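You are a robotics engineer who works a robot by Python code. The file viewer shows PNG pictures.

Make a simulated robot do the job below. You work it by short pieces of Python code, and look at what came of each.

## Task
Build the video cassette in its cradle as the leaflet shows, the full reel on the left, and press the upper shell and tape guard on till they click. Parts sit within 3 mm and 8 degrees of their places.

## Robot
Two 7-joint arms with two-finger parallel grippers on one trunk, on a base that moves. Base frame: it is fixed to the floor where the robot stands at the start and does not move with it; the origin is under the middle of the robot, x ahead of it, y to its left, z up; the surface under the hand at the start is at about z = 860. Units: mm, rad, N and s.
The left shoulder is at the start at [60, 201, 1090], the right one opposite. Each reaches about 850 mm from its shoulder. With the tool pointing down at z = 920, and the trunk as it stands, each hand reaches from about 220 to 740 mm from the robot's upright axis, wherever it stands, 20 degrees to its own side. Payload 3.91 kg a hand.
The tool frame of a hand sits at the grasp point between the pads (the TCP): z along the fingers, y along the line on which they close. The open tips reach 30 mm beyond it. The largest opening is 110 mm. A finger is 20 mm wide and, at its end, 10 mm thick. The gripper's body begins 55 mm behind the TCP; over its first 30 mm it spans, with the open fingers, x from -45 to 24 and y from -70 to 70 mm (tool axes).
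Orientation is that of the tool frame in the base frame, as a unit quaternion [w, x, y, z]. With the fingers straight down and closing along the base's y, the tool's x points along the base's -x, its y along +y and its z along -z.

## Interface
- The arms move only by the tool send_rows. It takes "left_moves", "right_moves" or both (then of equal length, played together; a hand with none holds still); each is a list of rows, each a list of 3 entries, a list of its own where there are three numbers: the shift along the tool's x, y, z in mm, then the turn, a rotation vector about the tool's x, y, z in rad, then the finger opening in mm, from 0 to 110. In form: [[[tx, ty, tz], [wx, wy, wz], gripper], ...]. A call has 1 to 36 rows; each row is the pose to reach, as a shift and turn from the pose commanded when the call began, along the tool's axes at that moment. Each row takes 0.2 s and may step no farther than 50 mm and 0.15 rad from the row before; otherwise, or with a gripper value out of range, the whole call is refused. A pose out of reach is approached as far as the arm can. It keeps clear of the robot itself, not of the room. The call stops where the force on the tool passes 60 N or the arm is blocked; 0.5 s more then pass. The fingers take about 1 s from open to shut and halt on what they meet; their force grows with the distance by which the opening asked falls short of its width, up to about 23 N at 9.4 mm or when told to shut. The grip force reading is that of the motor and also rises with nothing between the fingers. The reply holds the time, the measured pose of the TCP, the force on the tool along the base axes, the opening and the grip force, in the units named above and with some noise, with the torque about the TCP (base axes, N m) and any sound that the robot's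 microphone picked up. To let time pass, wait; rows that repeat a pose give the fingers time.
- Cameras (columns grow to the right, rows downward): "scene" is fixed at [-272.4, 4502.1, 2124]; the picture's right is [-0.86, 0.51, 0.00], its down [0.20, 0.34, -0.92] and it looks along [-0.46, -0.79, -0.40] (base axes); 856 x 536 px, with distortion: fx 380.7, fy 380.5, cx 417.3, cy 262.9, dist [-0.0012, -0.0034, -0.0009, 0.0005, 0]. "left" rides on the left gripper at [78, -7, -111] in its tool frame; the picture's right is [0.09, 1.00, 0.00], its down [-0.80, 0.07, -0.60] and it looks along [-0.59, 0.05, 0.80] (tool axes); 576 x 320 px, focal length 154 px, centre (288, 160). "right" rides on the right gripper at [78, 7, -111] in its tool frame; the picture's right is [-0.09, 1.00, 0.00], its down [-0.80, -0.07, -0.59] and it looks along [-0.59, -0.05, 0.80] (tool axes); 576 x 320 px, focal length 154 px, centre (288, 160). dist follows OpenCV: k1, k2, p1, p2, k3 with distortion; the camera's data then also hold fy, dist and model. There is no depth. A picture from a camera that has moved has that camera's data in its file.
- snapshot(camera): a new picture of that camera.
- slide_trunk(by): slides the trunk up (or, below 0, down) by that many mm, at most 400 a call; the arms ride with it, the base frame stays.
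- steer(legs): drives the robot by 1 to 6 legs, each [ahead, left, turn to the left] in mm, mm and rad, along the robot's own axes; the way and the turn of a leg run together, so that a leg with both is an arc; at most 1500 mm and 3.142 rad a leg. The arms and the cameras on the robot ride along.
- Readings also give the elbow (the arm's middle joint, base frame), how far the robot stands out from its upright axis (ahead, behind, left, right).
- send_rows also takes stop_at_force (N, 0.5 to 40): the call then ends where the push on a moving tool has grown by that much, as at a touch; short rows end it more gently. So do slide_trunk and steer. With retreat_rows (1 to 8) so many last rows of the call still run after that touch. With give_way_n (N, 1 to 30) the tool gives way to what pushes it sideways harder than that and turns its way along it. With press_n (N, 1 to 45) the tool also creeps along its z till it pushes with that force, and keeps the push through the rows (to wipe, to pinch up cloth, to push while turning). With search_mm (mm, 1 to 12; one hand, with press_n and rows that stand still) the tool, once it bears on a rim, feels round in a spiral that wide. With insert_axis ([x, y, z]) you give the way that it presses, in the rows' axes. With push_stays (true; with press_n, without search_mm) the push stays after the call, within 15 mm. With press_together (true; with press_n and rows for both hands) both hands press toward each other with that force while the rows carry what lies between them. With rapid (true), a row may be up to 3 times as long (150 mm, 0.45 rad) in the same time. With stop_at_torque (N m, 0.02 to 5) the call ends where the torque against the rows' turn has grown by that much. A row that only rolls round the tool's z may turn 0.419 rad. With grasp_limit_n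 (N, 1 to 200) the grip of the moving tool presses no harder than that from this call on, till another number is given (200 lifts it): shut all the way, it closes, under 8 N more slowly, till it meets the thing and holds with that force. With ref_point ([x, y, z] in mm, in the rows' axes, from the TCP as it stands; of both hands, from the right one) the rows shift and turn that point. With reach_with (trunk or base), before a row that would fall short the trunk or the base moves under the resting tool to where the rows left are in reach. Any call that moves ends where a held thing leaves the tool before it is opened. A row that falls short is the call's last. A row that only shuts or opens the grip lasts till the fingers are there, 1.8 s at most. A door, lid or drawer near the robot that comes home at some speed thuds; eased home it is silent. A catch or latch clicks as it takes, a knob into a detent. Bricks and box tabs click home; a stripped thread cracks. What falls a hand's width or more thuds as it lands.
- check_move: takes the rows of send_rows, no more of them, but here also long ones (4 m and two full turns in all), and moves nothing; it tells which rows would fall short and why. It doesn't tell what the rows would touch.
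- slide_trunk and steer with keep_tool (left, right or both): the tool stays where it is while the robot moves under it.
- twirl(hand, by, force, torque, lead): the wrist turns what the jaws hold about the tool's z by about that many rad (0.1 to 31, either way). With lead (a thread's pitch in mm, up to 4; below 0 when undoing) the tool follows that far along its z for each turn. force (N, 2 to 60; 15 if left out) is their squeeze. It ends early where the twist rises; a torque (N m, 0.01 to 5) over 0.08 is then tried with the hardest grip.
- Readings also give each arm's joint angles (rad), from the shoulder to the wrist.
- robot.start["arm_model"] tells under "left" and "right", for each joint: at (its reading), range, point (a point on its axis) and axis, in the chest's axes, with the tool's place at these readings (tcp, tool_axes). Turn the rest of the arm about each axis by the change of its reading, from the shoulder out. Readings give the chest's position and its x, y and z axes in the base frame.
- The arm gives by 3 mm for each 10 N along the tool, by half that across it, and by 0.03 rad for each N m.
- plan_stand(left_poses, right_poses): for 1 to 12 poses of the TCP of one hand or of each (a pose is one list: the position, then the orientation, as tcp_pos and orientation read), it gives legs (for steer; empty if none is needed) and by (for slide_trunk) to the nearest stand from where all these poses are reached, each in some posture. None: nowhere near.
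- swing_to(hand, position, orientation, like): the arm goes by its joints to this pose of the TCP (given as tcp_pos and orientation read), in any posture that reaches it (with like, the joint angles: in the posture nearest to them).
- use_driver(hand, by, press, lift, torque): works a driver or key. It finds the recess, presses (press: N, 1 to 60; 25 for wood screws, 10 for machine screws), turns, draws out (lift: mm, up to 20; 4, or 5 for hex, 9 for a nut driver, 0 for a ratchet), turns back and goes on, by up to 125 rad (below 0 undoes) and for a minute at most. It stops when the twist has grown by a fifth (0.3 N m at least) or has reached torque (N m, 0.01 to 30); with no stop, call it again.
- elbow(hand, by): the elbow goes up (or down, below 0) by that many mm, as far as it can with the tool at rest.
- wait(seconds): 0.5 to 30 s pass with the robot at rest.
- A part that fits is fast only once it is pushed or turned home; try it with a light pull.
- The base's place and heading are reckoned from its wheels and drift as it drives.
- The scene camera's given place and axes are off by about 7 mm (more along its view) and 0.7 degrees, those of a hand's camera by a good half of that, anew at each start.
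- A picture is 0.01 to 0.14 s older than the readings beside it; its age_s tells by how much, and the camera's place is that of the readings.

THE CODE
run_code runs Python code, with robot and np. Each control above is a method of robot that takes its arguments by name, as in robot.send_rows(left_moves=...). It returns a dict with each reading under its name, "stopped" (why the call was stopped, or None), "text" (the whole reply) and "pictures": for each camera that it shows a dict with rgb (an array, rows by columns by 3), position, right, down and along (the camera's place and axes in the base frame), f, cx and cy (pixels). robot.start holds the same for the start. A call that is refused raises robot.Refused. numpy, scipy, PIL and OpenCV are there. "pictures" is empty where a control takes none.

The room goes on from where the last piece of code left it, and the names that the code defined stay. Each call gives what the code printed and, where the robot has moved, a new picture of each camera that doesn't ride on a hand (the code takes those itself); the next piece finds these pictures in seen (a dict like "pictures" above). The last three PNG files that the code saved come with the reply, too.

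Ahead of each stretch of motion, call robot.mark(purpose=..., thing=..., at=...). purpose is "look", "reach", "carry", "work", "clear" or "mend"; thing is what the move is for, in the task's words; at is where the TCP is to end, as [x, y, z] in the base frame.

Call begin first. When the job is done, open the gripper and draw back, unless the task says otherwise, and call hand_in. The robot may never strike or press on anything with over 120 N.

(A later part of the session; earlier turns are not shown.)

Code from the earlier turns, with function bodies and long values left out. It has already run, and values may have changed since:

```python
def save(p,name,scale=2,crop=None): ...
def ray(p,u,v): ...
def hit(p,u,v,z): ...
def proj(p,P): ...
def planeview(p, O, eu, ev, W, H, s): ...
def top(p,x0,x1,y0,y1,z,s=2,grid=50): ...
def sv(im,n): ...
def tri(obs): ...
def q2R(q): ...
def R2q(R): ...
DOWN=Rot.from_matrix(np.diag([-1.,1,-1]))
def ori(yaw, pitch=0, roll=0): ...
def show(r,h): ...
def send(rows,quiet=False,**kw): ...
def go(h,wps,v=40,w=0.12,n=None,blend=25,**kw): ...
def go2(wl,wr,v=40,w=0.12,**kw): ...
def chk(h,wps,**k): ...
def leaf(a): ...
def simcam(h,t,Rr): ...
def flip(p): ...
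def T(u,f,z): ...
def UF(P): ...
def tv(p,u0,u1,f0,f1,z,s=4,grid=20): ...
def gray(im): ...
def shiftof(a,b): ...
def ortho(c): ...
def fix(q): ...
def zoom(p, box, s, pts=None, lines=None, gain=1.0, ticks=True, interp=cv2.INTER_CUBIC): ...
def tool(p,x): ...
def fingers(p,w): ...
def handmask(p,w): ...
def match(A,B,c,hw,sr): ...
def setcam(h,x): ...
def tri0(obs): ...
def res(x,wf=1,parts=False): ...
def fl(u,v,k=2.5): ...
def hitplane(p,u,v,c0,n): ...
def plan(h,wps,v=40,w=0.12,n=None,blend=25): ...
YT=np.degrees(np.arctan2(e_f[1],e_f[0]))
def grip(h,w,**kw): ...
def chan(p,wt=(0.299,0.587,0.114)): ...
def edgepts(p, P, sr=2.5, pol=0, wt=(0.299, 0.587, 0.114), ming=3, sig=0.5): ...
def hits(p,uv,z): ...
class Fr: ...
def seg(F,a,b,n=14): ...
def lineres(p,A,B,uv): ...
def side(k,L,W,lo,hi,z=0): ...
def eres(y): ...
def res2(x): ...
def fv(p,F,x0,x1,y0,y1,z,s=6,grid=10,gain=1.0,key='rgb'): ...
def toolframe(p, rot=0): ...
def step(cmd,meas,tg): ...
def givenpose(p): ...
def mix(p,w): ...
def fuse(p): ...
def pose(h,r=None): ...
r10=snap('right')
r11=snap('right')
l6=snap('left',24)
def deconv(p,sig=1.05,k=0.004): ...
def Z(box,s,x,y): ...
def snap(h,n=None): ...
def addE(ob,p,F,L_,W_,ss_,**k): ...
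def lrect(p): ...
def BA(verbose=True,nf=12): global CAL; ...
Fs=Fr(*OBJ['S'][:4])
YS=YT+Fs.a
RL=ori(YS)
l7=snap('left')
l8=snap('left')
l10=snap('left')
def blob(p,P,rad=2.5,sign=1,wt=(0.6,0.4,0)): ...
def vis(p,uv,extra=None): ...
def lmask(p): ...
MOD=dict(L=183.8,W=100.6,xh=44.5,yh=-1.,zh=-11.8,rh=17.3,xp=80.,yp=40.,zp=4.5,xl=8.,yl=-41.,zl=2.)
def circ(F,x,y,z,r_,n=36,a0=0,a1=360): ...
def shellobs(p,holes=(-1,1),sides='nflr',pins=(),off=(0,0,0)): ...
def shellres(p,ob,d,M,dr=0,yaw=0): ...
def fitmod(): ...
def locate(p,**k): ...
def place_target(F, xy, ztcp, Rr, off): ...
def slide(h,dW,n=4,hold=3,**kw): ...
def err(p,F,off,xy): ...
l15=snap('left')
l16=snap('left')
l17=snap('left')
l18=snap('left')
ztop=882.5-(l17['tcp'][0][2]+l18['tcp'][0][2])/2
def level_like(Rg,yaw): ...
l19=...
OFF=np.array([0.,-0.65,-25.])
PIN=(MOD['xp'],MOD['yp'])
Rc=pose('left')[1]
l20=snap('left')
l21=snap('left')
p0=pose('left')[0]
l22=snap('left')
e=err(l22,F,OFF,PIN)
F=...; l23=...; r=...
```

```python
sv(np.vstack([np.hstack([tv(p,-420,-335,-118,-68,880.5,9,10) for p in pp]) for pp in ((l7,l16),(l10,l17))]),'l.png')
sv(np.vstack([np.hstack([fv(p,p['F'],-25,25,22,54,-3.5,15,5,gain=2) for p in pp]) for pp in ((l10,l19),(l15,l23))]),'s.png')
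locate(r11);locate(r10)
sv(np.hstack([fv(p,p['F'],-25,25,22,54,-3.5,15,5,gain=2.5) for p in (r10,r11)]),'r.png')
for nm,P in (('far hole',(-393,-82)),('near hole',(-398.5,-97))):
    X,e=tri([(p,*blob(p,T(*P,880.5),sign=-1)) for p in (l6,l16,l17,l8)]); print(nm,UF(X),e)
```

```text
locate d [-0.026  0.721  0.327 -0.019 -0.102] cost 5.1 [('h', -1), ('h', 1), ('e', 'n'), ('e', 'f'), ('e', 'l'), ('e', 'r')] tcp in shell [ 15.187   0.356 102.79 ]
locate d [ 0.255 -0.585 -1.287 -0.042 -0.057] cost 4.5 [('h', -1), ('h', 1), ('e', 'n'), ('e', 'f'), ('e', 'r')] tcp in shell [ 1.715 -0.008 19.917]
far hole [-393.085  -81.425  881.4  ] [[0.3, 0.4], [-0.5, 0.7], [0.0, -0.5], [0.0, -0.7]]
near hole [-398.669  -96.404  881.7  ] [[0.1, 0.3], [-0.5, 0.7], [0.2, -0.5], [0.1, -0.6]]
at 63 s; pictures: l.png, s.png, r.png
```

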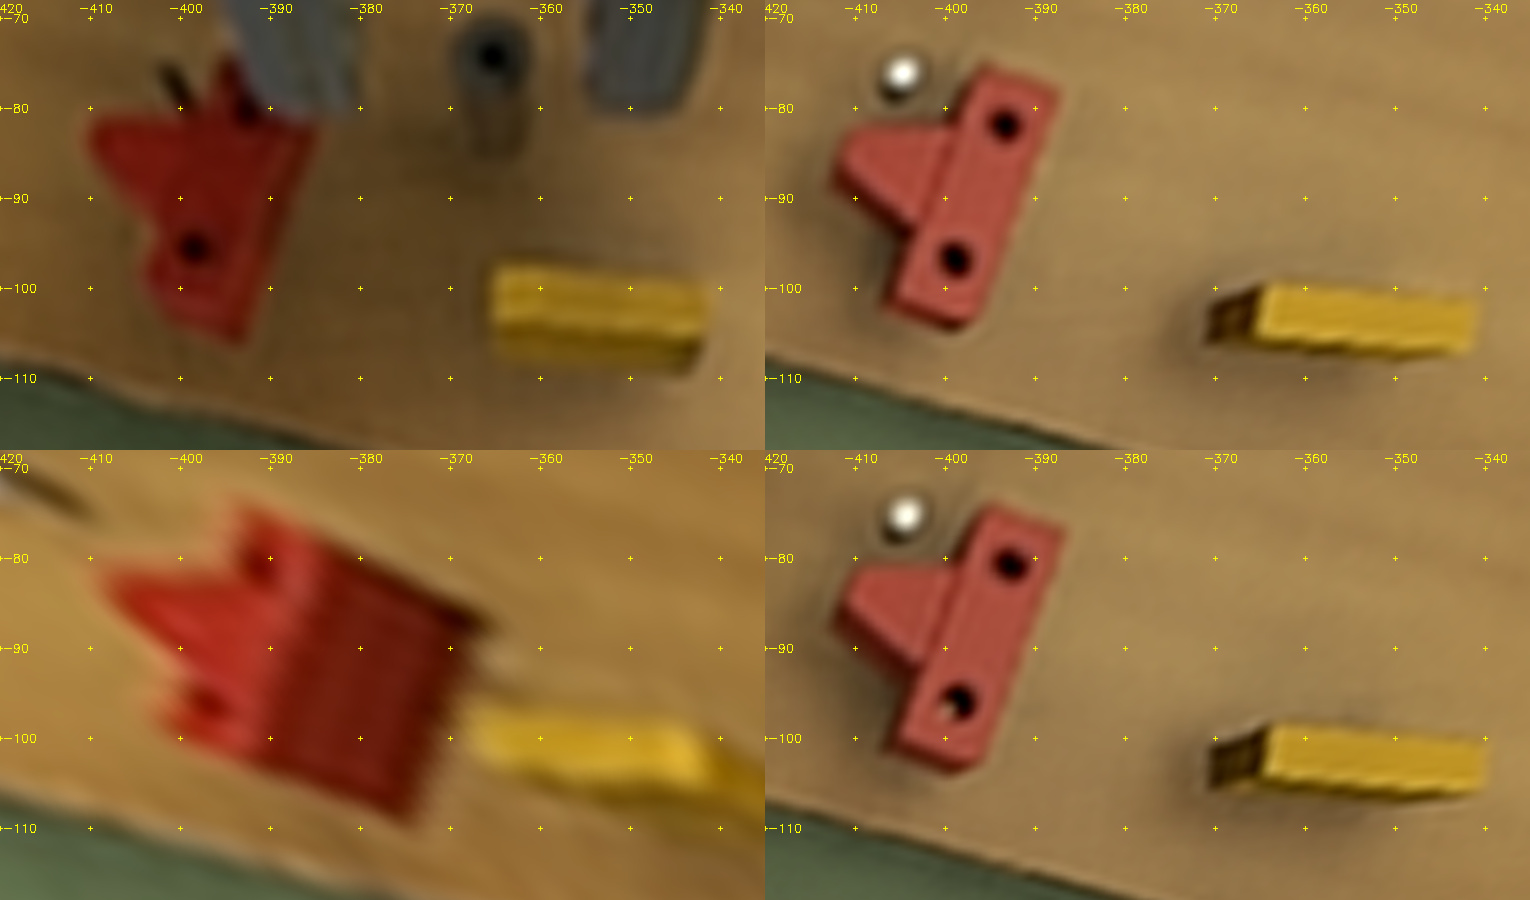

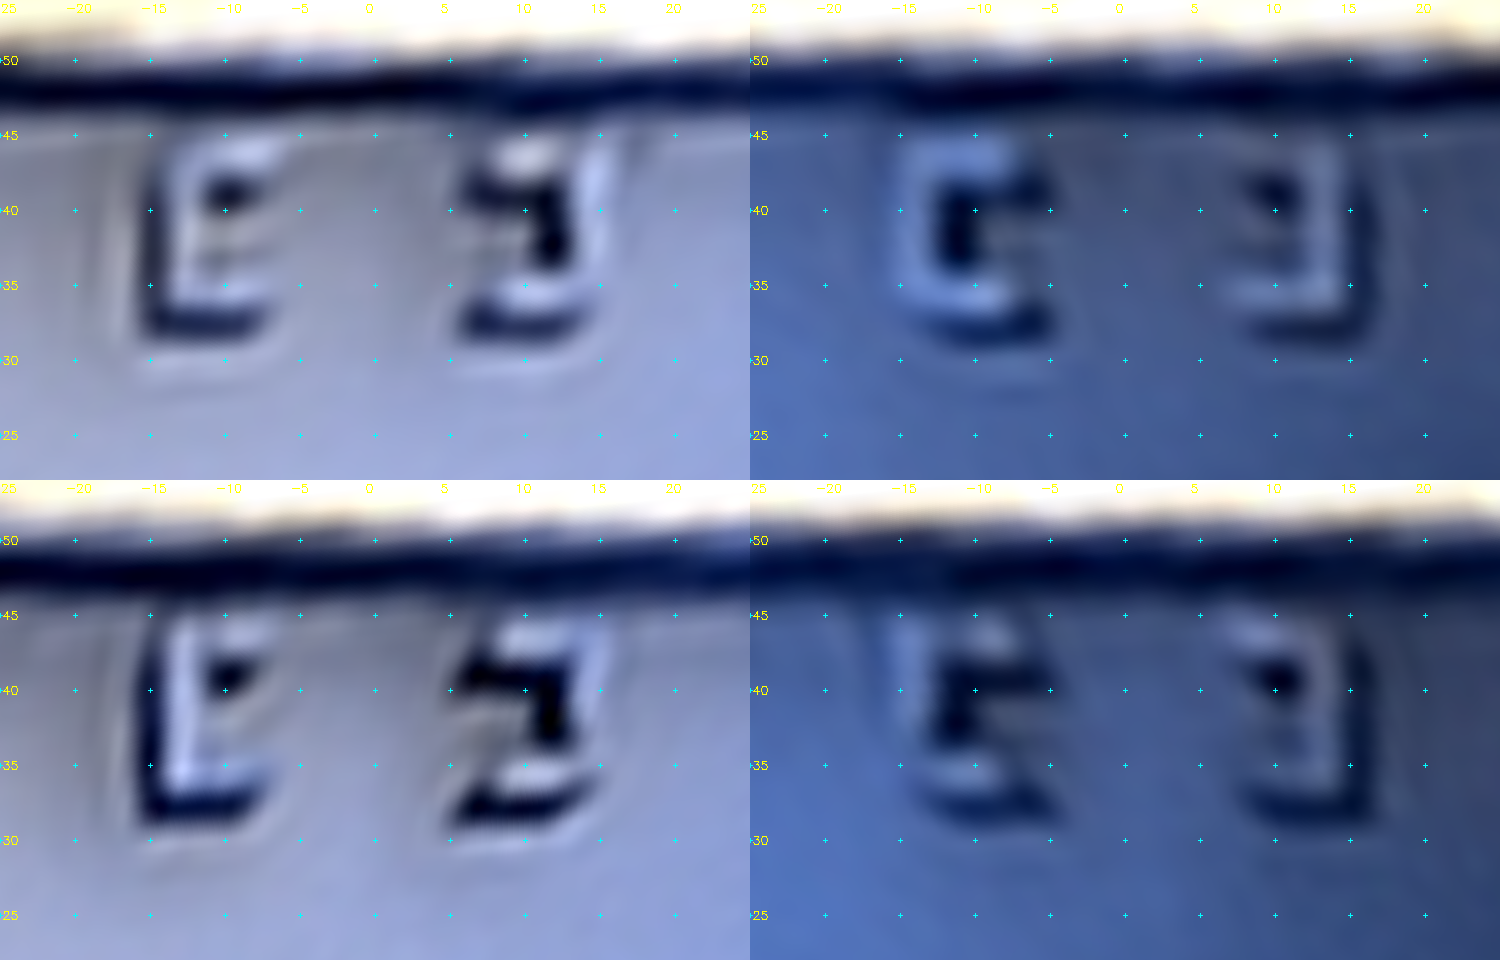

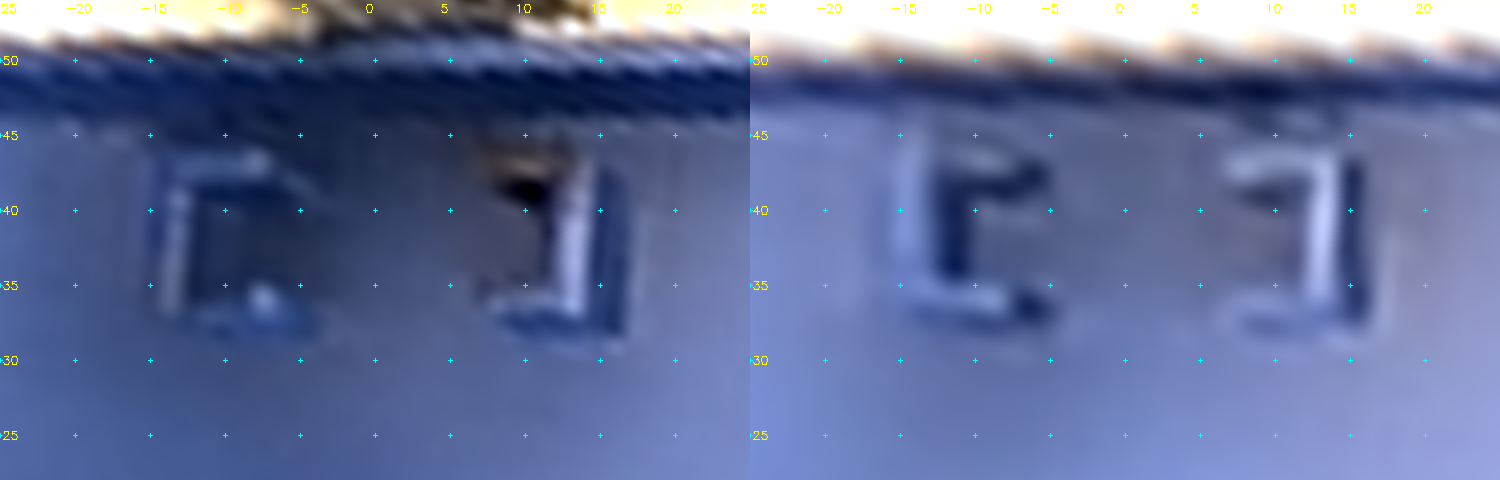

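```python
Fp=Fr(-353.3,-102,881,-4.7); RP_=ori(YT+Fp.a); p0=pose('left')[0]
robot.mark(purpose='reach',thing='yellow pressure pad',at=Fp(0,-3,24.5).tolist())
r=go('left',[(p0+[0,0,55],RL,20),(Fp(0,-3,85),RP_,35),(Fp(0,-3,42),RP_,35)],v=35,blend=30)
l24=snap('left'); print(Fp.inv(pose('left')[0]))
sv(fv(l24,Fp,-60,40,-25,35,0,14,gain=1.8),'r.png')
def fitbox(p,F,L_,W_,wt,ss_=None):
    out={}
    for k,lo,hi in ss_ or [('n',-L_/2+3,L_/2-3),('f',-L_/2+3,L_/2-3),('l',-W_/2+2,W_/2-2),('r',-W_/2+2,W_/2-2)]:
        uv=edgepts(p,seg(F,*side(k,L_,W_,lo,hi),12),sr=2,wt=wt)
        if len(uv)>3:
            X=F.inv(np.array([hitplane(p,*c,F.o,F.M[2]) for c in uv])); i=1 if k in 'nf' else 0; pf=np.polyfit(X[:,1-i],X[:,i],1); out[k]=(round(float(X[:,i].mean()),2),round(float(np.degrees(pf[0])*(1 if i else -1)),2))
    print(out); return out
fitbox(l24,Fp,24,6,(0.3,0.7,-0.7)); fitbox(l17,Fp,24,6,(0.3,0.7,-0.7));
```

```text
left t 67.4 pos [582.1 118.4 922.2] ypr [-27.88   0.14  -0.08] F [0.2, 0.1, 0.4] T [-0.02, 0.01, 0.03] w 34.7 gf 0.0 stopped None
  >> ["left joints allow a turn about the tool's z of: [3.142, -3.84]"]
[-1.057 -3.585 41.513]
{'n': (-2.49, 0.61), 'f': (3.35, -1.34), 'l': (-12.67, 5.07), 'r': (11.87, -3.27)}
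{'n': (-3.35, 0.28), 'f': (2.52, -0.47), 'l': (-11.33, -0.94), 'r': (12.85, 2.49)}
at 67 s; pictures: scene, r.png
```

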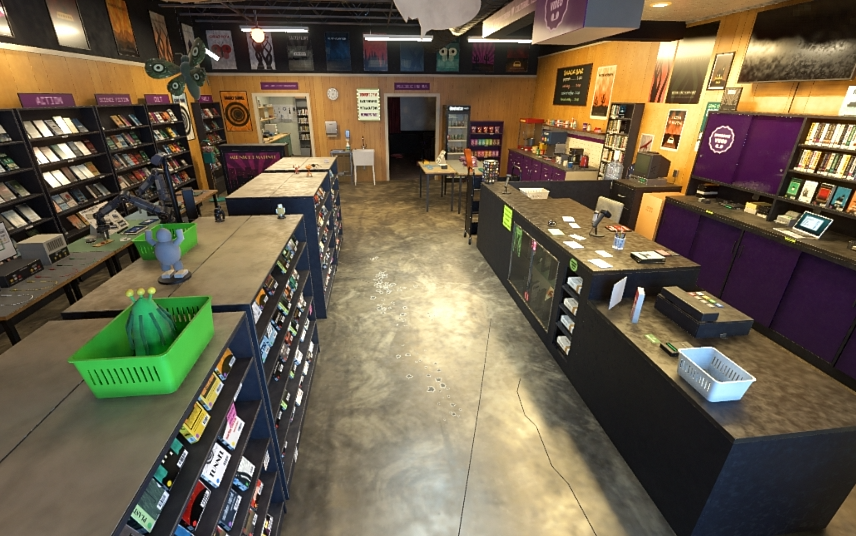

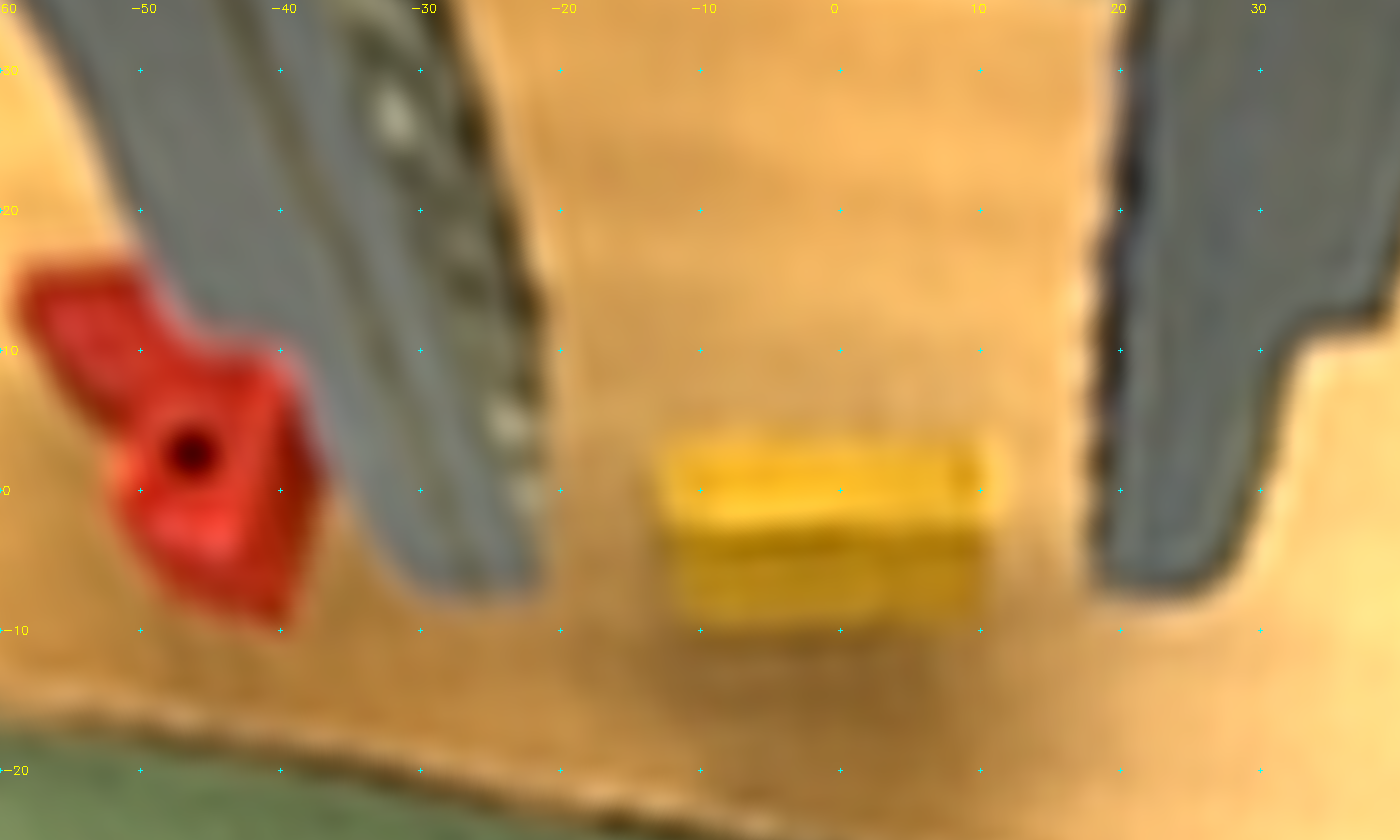

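```python
r=go('left',[(Fp(-0.4,-2.8,24.3),None,31)],v=6)
l25=snap('left'); print(Fp.inv(pose('left')[0])); fitbox(l25,Fp,24,6,(0.3,0.7,-0.7))
r=grip('left',0,grasp_limit_n=14)
l26=snap('left'); print(Fp.inv(pose('left')[0]))
ztop=881-(l25['tcp'][0][2]+l26['tcp'][0][2])/2; print(ztop)
def tf(p,x,y,z,rot=0):
    F_=toolframe(p); o_=F_(x,y,z); F_=toolframe(p,rot); F_.o=o_; return F_
fitbox(l26,tf(l26,0,3,ztop),24,6,(0.3,0.7,-0.7))
if 22<r['left_gripper_width']<25.5:
    robot.mark(purpose='carry',thing='yellow pressure pad',at=Fs(0,35.6,29).tolist())
    RG=level_like(pose('left')[1],YS); p0=pose('left')[0]
    r=go('left',[(p0+[0,0,65],None,0),(Fs(-6,36,100),RG,0),(Fs(0.2,36.3,52),RG,0)],v=35,blend=30)
    l27=snap('left'); F=locate(l27); fitbox(l27,tf(l27,0,3,ztop),24,6,(0.3,0.7,-0.7))
    sv(fv(l27,F,-110,110,-65,65,-3,7,gain=1.6),'s.png')
    sv(np.hstack([fv(l26,toolframe(l26),-25,25,-35,25,ztop,14,5,gain=1.8),fv(l27,toolframe(l27),-25,25,-35,25,ztop,14,5,gain=1.8)]),'r.png')
```

```text
left t 68.6 pos [582.1 116.9 905.9] ypr [-27.88  -0.     0.  ] F [0.5, -0.1, 0.6] T [0.01, -0.02, 0.04] w 30.9 gf 0.0 stopped None
  >> ["left joints allow a turn about the tool's z of: [3.142, -3.84]"]
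[ 0.36  -2.711 25.599]
{'n': (-2.26, 1.52), 'f': (3.3, -3.8), 'l': (-12.69, 0.81)}
left t 69.9 pos [582.1 117.4 906.3] ypr [-27.91   0.5   -0.11] F [-0.5, -0.5, 2.2] T [-0.09, 0.0, 0.0] w 23.3 gf 13.4 stopped None
  >> ["left joints allow a turn about the tool's z of: [3.142, -3.84]"]
[-0.62  -2.992 25.296]
-25.447637387241798
{'n': (-3.12, -0.31), 'f': (2.25, 0.31), 'l': (-11.97, 0.97), 'r': (11.12, -4.46)}
left t 73.6 pos [ 419.9 -172.   935.2] ypr [-23.79   0.47  -0.02] F [0.7, 0.1, -0.1] T [0.02, 0.04, -0.03] w 23.3 gf 13.2 stopped None
  >> ["left joints allow a turn about the tool's z of: [4.014, -3.142]"]
locate d [-0.195 -1.02   0.3    0.201 -0.096] cost 8.4 [('h', -1), ('h', 1), ('e', 'n'), ('e', 'f'), ('e', 'l'), ('e', 'r')] tcp in shell [ 0.648 35.733 50.581]
{'n': (-2.7, 1.18), 'f': (1.56, 4.91), 'l': (-11.93, 0.79), 'r': (11.21, -21.98)}
at 74 s; pictures: scene, s.png, r.png
```

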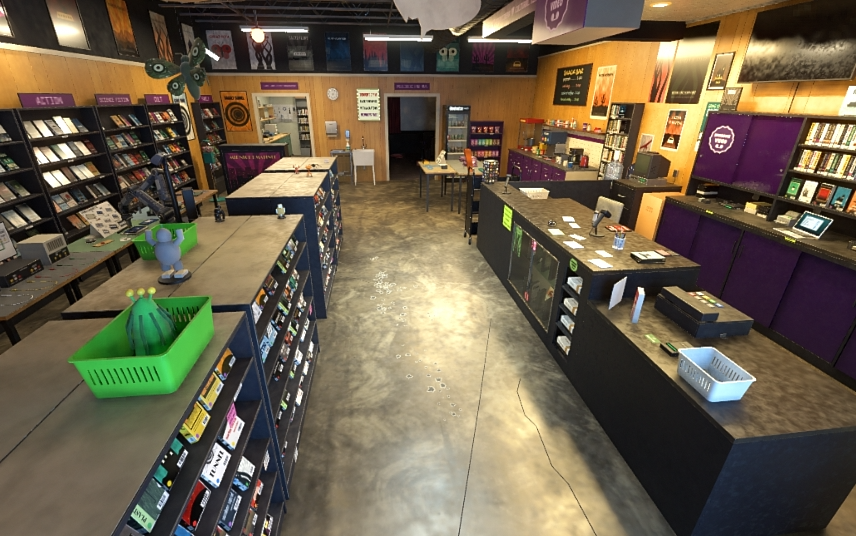

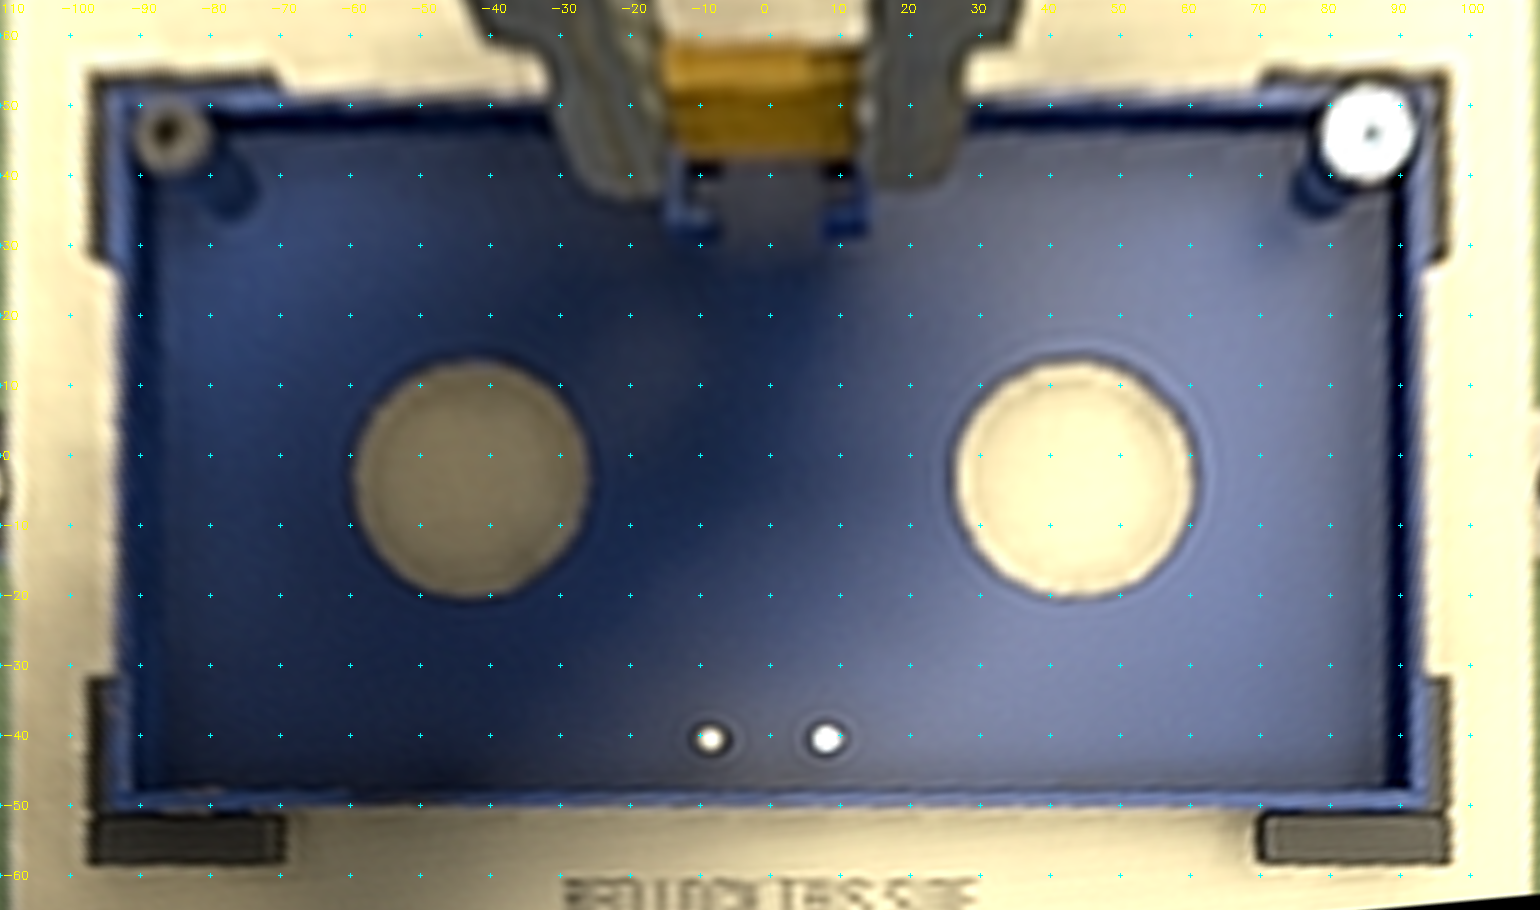

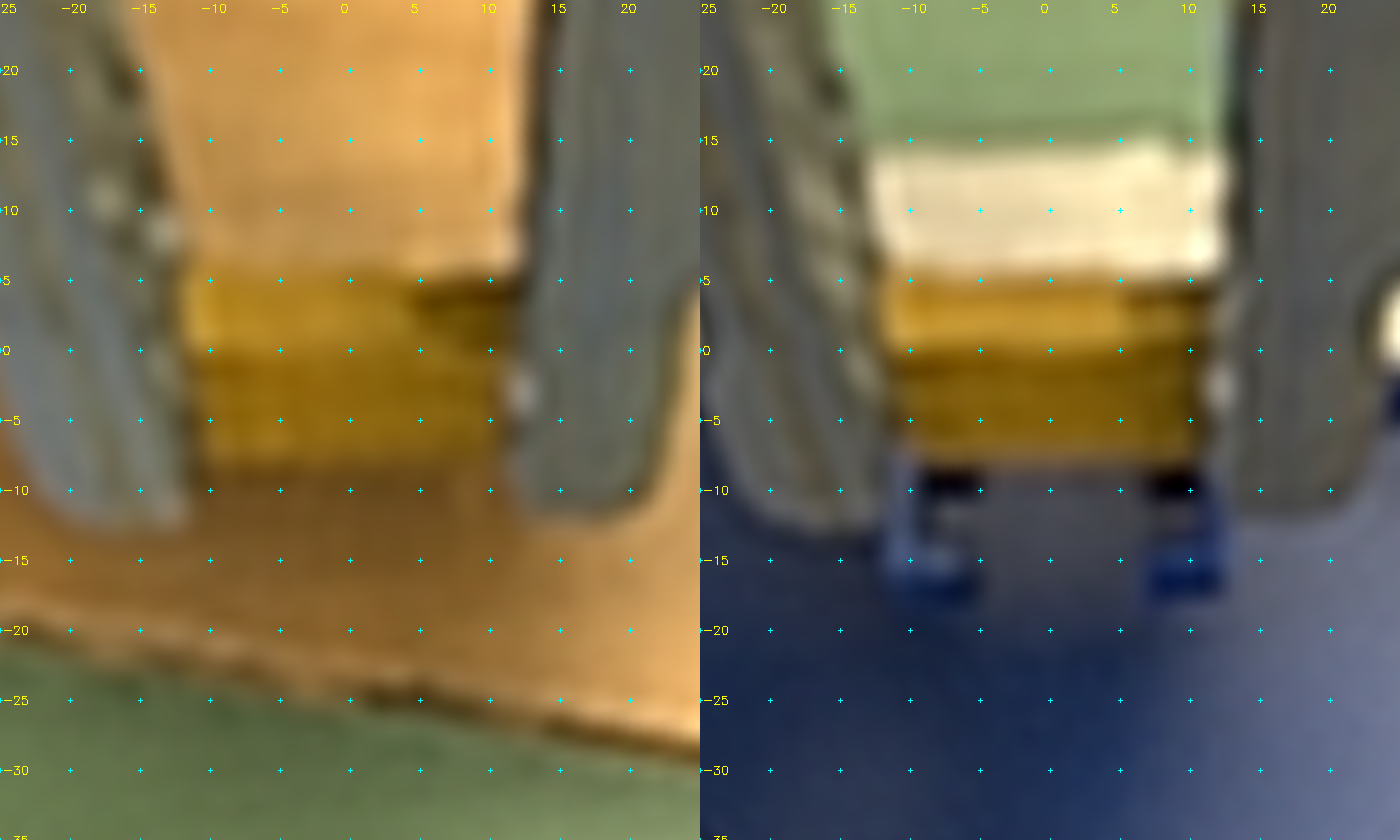

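```python
OFF=np.array([0.,2.55,-25.4]); SLOT=(0,38.75); Rc=pose('left')[1]; err(l27,F,OFF,SLOT)
r=go('left',[(place_target(F,SLOT,45,Rc,OFF),None,0),(place_target(F,SLOT,39,Rc,OFF),None,0)],v=4)
l28=snap('left'); F=locate(l28); e=err(l28,F,OFF,SLOT)
r=slide('left',e*(0.8 if np.linalg.norm(e)>0.5 else 0),n=2,hold=6,press_n=2)
l29=snap('left'); F=locate(l29); e=err(l29,F,OFF,SLOT)
sv(np.hstack([fv(l29,F,-25,25,10,70,-3,14,5,gain=2.2),fv(l29,toolframe(l29),-25,25,-35,25,ztop,14,5,gain=1.8)]),'r.png')
```

```text
held at [ 0.655 38.496 25.204] err [-0.655  0.254]
left t 74.7 pos [ 421.5 -171.9  924.1] ypr [-23.79   0.22   0.05] F [0.1, -0.1, -0.4] T [0.01, -0.01, -0.01] w 23.3 gf 13.4 stopped None
  >> ["left joints allow a turn about the tool's z of: [4.014, -3.142]"]
locate d [-0.285 -0.769 -0.096  0.18  -0.1  ] cost 10.3 [('h', -1), ('h', 1), ('e', 'n'), ('e', 'f'), ('e', 'l'), ('e', 'r')] tcp in shell [-0.103 37.142 39.401]
held at [-0.098 39.84  14.016] err [ 0.098 -1.09 ]
left t 76.6 pos [ 419.9 -171.7  916.5] ypr [-23.79   0.22   0.05] F [0.6, -0.1, 0.6] T [0.0, -0.05, 0.0] w 23.3 gf 14.1 stopped None
  >> ["left joints allow a turn about the tool's z of: [4.014, -3.142]"]
locate d [-0.404 -0.602  0.728  0.187 -0.11 ] cost 13.2 [('h', -1), ('h', 1), ('e', 'n'), ('e', 'f'), ('e', 'l'), ('e', 'r')] tcp in shell [ 0.671 35.77  32.626]
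held at [ 0.652 38.45   7.239] err [-0.652  0.3  ]
at 77 s; pictures: scene, r.png
```

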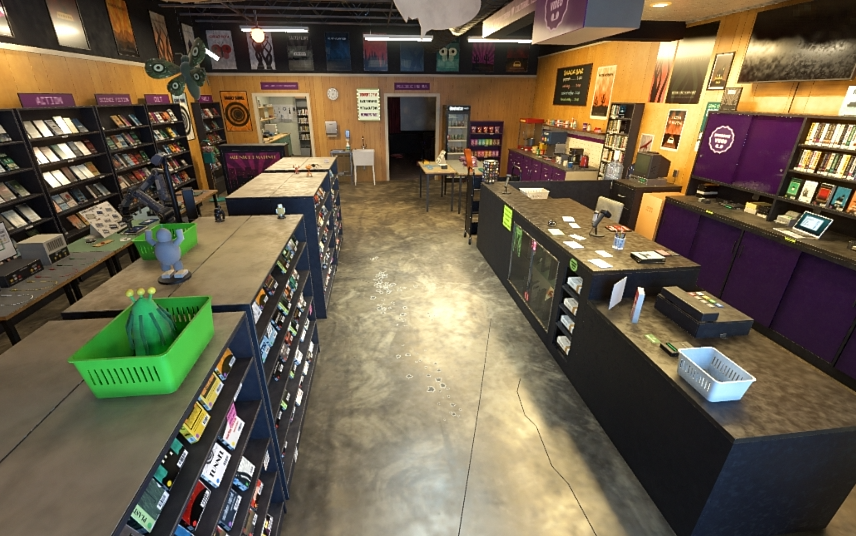

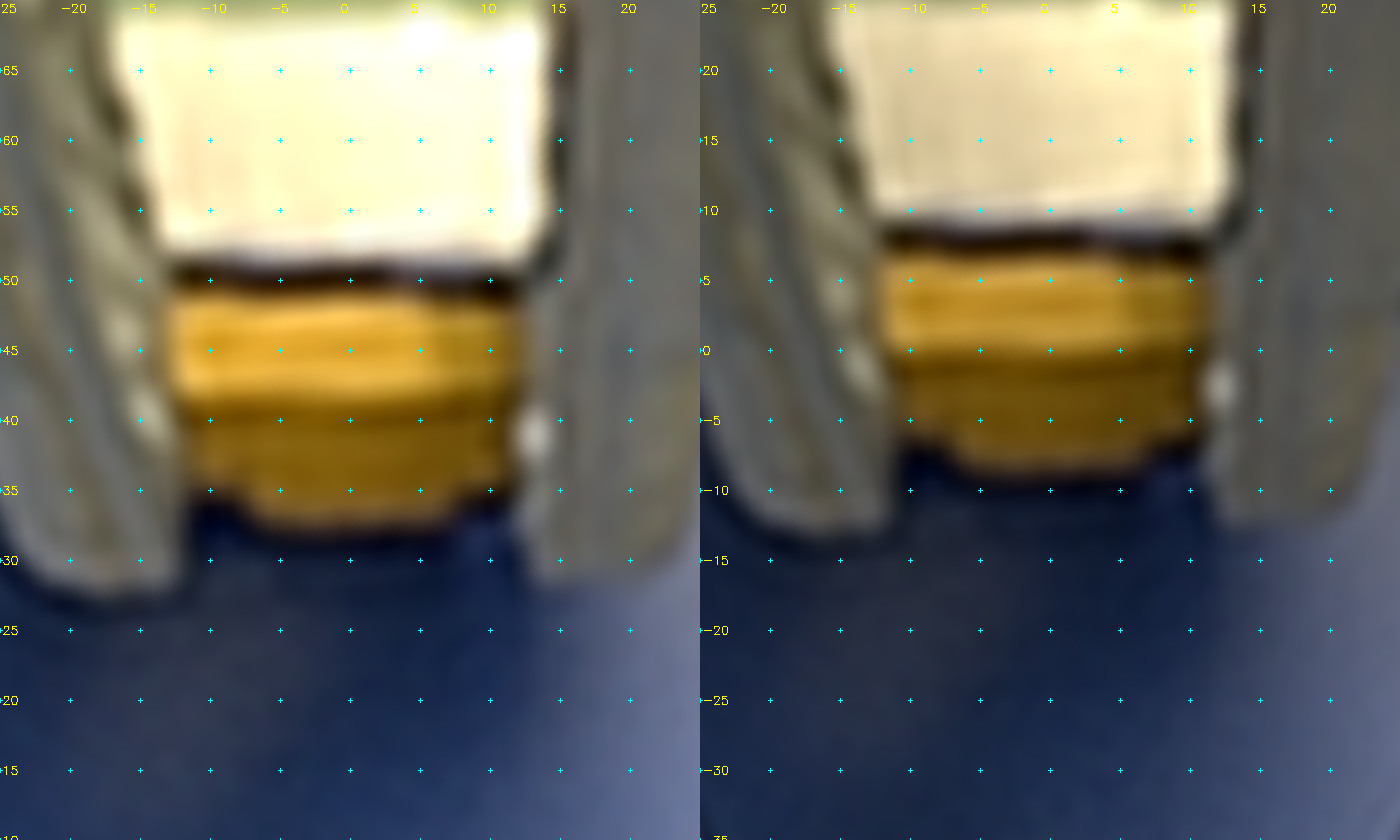

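```python
p0=pose('left')[0]
r=go('left',[(p0+[0,0,-5],None,0)],v=1.5,stop_at_force=3)
l30=snap('left'); F=locate(l30); e=err(l30,F,OFF,SLOT)
robot.mark(purpose='clear',thing='yellow pressure pad',at=F(0,36,85).tolist())
r=grip('left',38)
l31=snap('left'); F=locate(l31)
sv(fv(l31,F,-110,110,-65,65,4.5,7,gain=1.6),'s.png')
Fl=Fr(-395.9,-88.9,880.7,69.5); RK=ori(YT+Fl.a); p0=pose('left')[0]
way=[(p0+[0,0,55],RL,38),(Fl(0,4,85),RK,38),(Fl(0,4,42),RK,38)]
chk('left',way,v=35,blend=30)
```

```text
left t 78.0 pos [ 421.9 -173.3  914.6] ypr [-23.79   0.22   0.05] F [0.6, -0.1, -0.1] T [-0.01, 0.0, 0.0] w 23.3 gf 13.6 stopped stopped in row 5 (left hand): the force on the tool changed by as much as was asked; the commanded pose now lies on the row's line, as far along as the tool got
  >> ["left joints allow a turn about the tool's z of: [4.014, -3.142]", "stopped in row 5 (left hand): the force on the tool changed by as much as was asked; the commanded pose now lies on the row's line, as far along as the tool got"]
locate d [-0.426 -1.758  0.273  0.182 -0.112] cost 12.3 [('h', -1), ('h', 1), ('e', 'n'), ('e', 'f'), ('e', 'l'), ('e', 'r')] tcp in shell [ 0.698 36.622 30.817]
held at [ 0.675 39.317  5.432] err [-0.675 -0.567]
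left t 78.8 pos [ 421.5 -172.8  914.1] ypr [-23.79   0.22   0.05] F [-1.1, -0.4, 0.6] T [0.0, -0.01, -0.02] w 38.1 gf 0.1 stopped None
  >> ["left joints allow a turn about the tool's z of: [4.014, -3.142]"]
locate d [-0.333 -1.904  0.282  0.193 -0.067] cost 19.6 [('h', -1), ('h', 1), ('e', 'n'), ('e', 'f'), ('e', 'l'), ('e', 'r')] tcp in shell [ 0.516 35.895 30.274]
16 every row is in reach
at 79 s; pictures: scene, s.png
```

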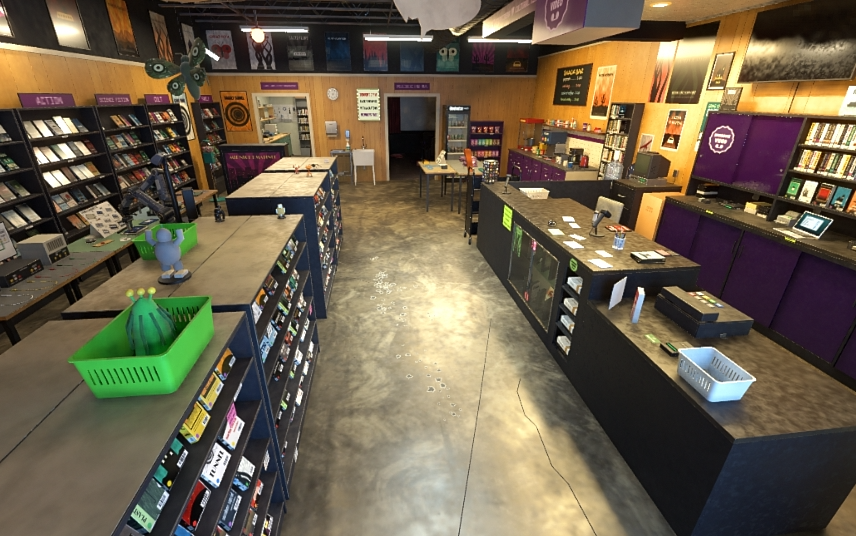

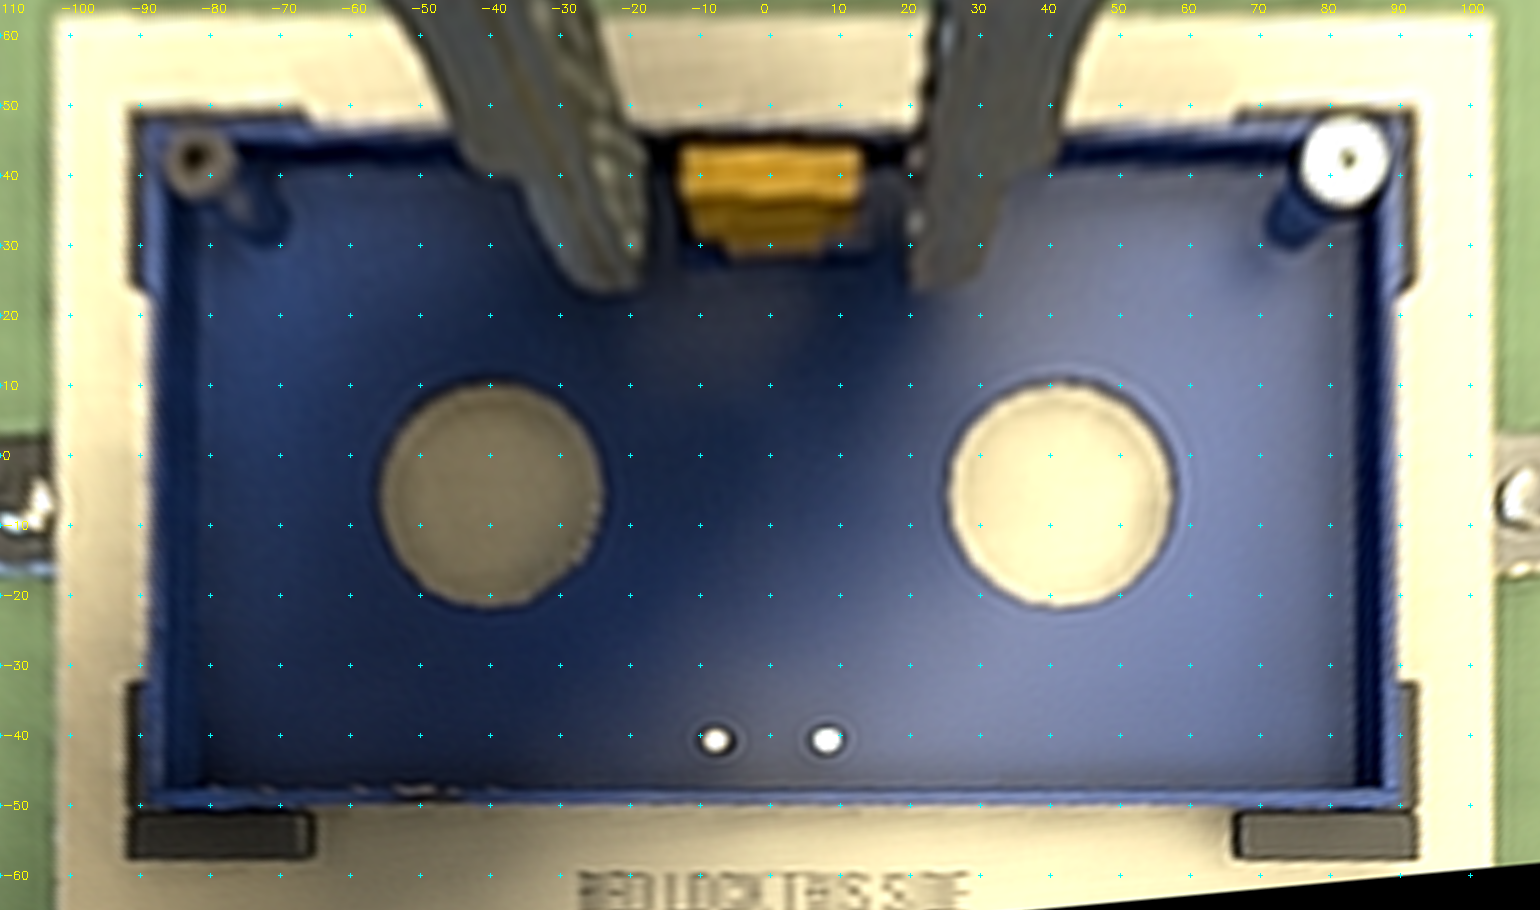

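```python
robot.mark(purpose='reach',thing='red lock',at=Fl(0,4,24).tolist())
r=go('left',way,v=35,blend=30)
l32=snap('left'); print(Fl.inv(pose('left')[0]))
def holes2(p,F_):
    X=np.array([F_.inv(hitplane(p,*blob(p,F_(sg*8,0,0),sign=-1,wt=(1,0,0)),F_.o,F_.M[2])) for sg in (-1,1)]); d=X[1]-X[0]
    print('holes mid',X.mean(0),'span',np.linalg.norm(d).round(2),'angle',np.degrees(np.arctan2(d[1],d[0])).round(2)); return X.mean(0),np.degrees(np.arctan2(d[1],d[0]))
m,a=holes2(l32,Fl)
sv(fv(l32,Fl,-50,50,-25,35,0,14,gain=1.8),'r.png'); save(flip(l32),'l.png',2.5)
```

```text
left t 82.4 pos [614.1 154.6 921.8] ypr [46.77  0.06 -0.15] F [-0.4, 0.4, 0.8] T [-0.02, -0.01, 0.01] w 38.1 gf 0.1 stopped None
  >> ["left joints allow a turn about the tool's z of: [4.363, -2.443]"]
[-2.065  3.878 41.695]
holes mid [0.495 0.287 0.   ] span 15.88 angle 0.57
at 82 s; pictures: scene, r.png, l.png
```

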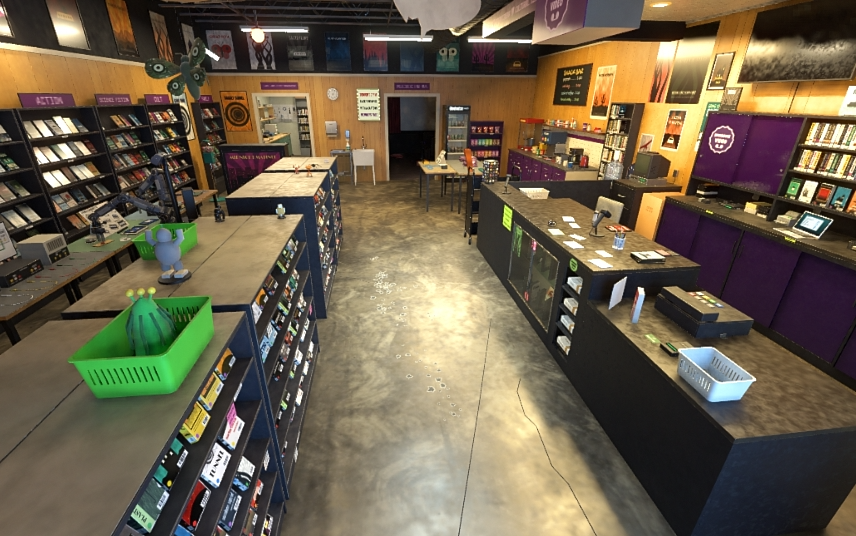

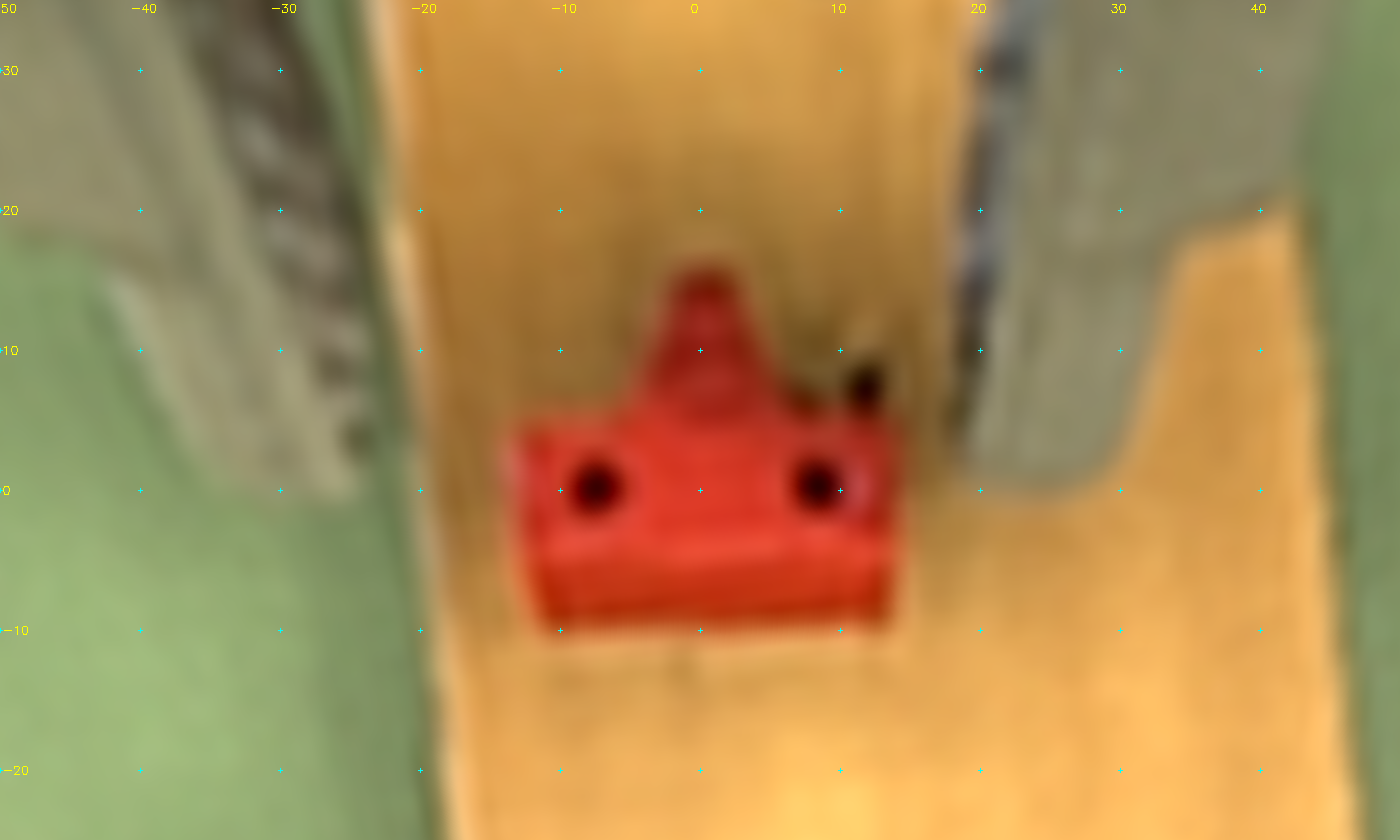

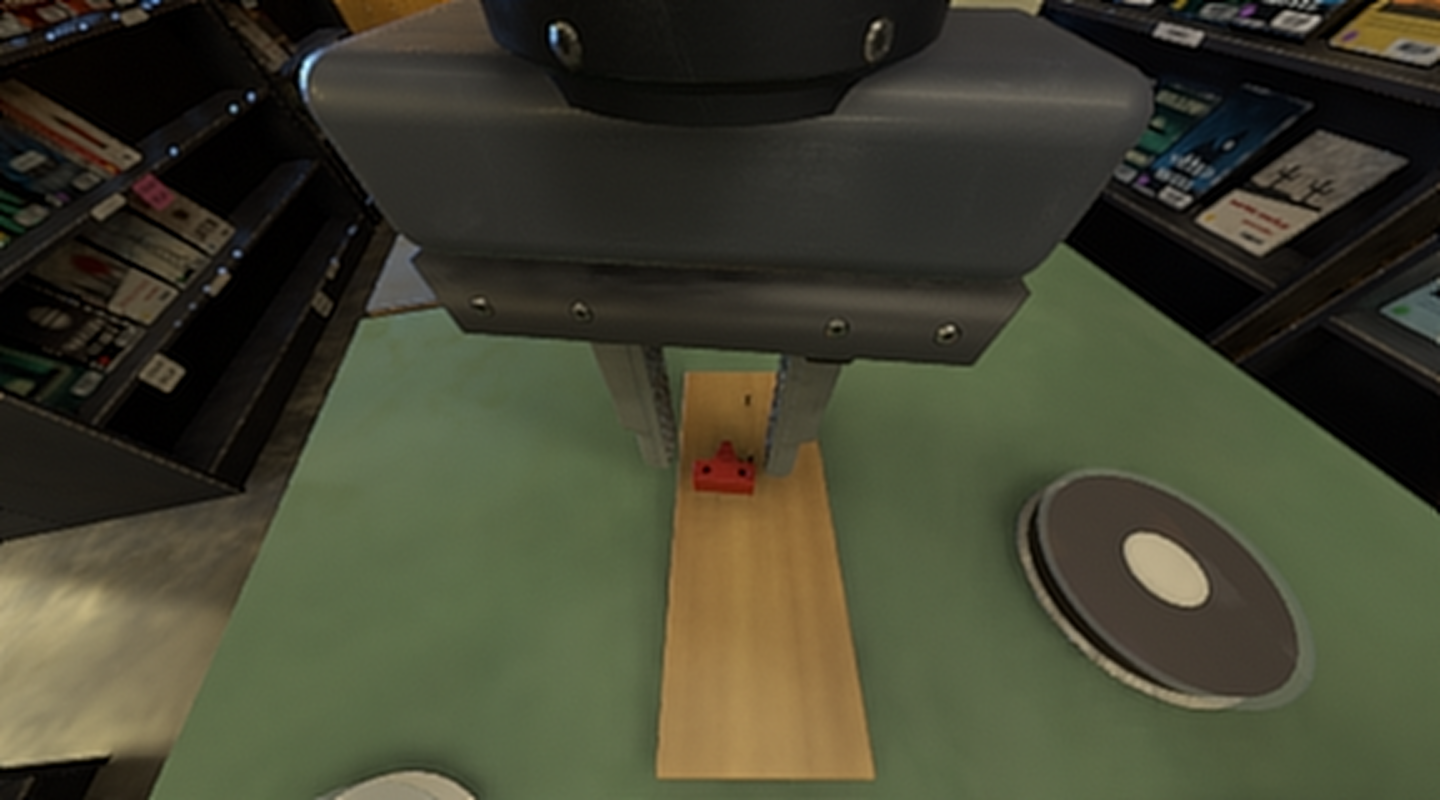

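```python
r=go('left',[(Fl(0.8,4.3,33),None,38),(Fl(0.8,4.3,24.6),None,38)],v=6)
l33=snap('left'); print(Fl.inv(pose('left')[0])); holes2(l33,Fl)
r=grip('left',0,grasp_limit_n=14)
l34=snap('left'); print(Fl.inv(pose('left')[0]))
ztop=881-(l33['tcp'][0][2]+l34['tcp'][0][2])/2; print(ztop)
holes2(l34,tf(l34,0,-4,ztop))
if 26<r['left_gripper_width']<29:
    robot.mark(purpose='carry',thing='red lock',at=Fs(0,-36.5,30).tolist())
    RG=level_like(pose('left')[1],YS); p0=pose('left')[0]
    r=go('left',[(p0+[0,0,65],None,0),(Fs(-6,-35,100),RG,0),(Fs(0.3,-35.3,58),RG,0)],v=35,blend=30)
    l35=snap('left'); F=locate(l35); holes2(l35,tf(l35,0,-4,ztop))
    sv(fv(l35,F,-110,110,-75,55,3,7,gain=1.6),'s.png')
    sv(np.hstack([fv(l34,toolframe(l34),-25,25,-35,25,ztop,14,5,gain=1.8),fv(l35,toolframe(l35),-25,25,-35,25,ztop,14,5,gain=1.8)]),'r.png')
```

```text
left t 83.9 pos [615.9 152.3 903.4] ypr [46.67  0.21 -0.09] F [0.2, -0.4, 0.5] T [0.0, 0.0, 0.0] w 38.1 gf 0.1 stopped None
  >> ["left joints allow a turn about the tool's z of: [4.363, -2.443]"]
[ 0.248  3.928 23.579]
holes mid [-0.185  0.265  0.   ] span 16.41 angle 0.35
left t 84.8 pos [617.1 152.6 904.7] ypr [46.67  0.21 -0.09] F [0.3, 0.5, 1.9] T [-0.02, -0.03, 0.05] w 27.3 gf 13.2 stopped None
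  >> ["left joints allow a turn about the tool's z of: [4.363, -2.443]"]
[ 1.102  4.467 25.043]
-24.01110600117454
holes mid [-0.101  0.054 -0.   ] span 16.23 angle 0.49
left t 88.7 pos [ 353.2 -142.6  944.2] ypr [-23.65   0.07  -0.34] F [-0.4, -0.1, -0.3] T [-0.03, -0.02, -0.01] w 26.8 gf 12.8 stopped None
  >> ["left joints allow a turn about the tool's z of: [4.189, -3.316]"]
locate d [-0.943  0.     0.292  0.    -0.001] cost 1.5 [('e', 'l'), ('e', 'r')] tcp in shell [  0.291 -36.222  60.208]
holes mid [-0.005  0.006  0.   ] span 16.11 angle -0.64
at 89 s; pictures: scene, s.png, r.png
```

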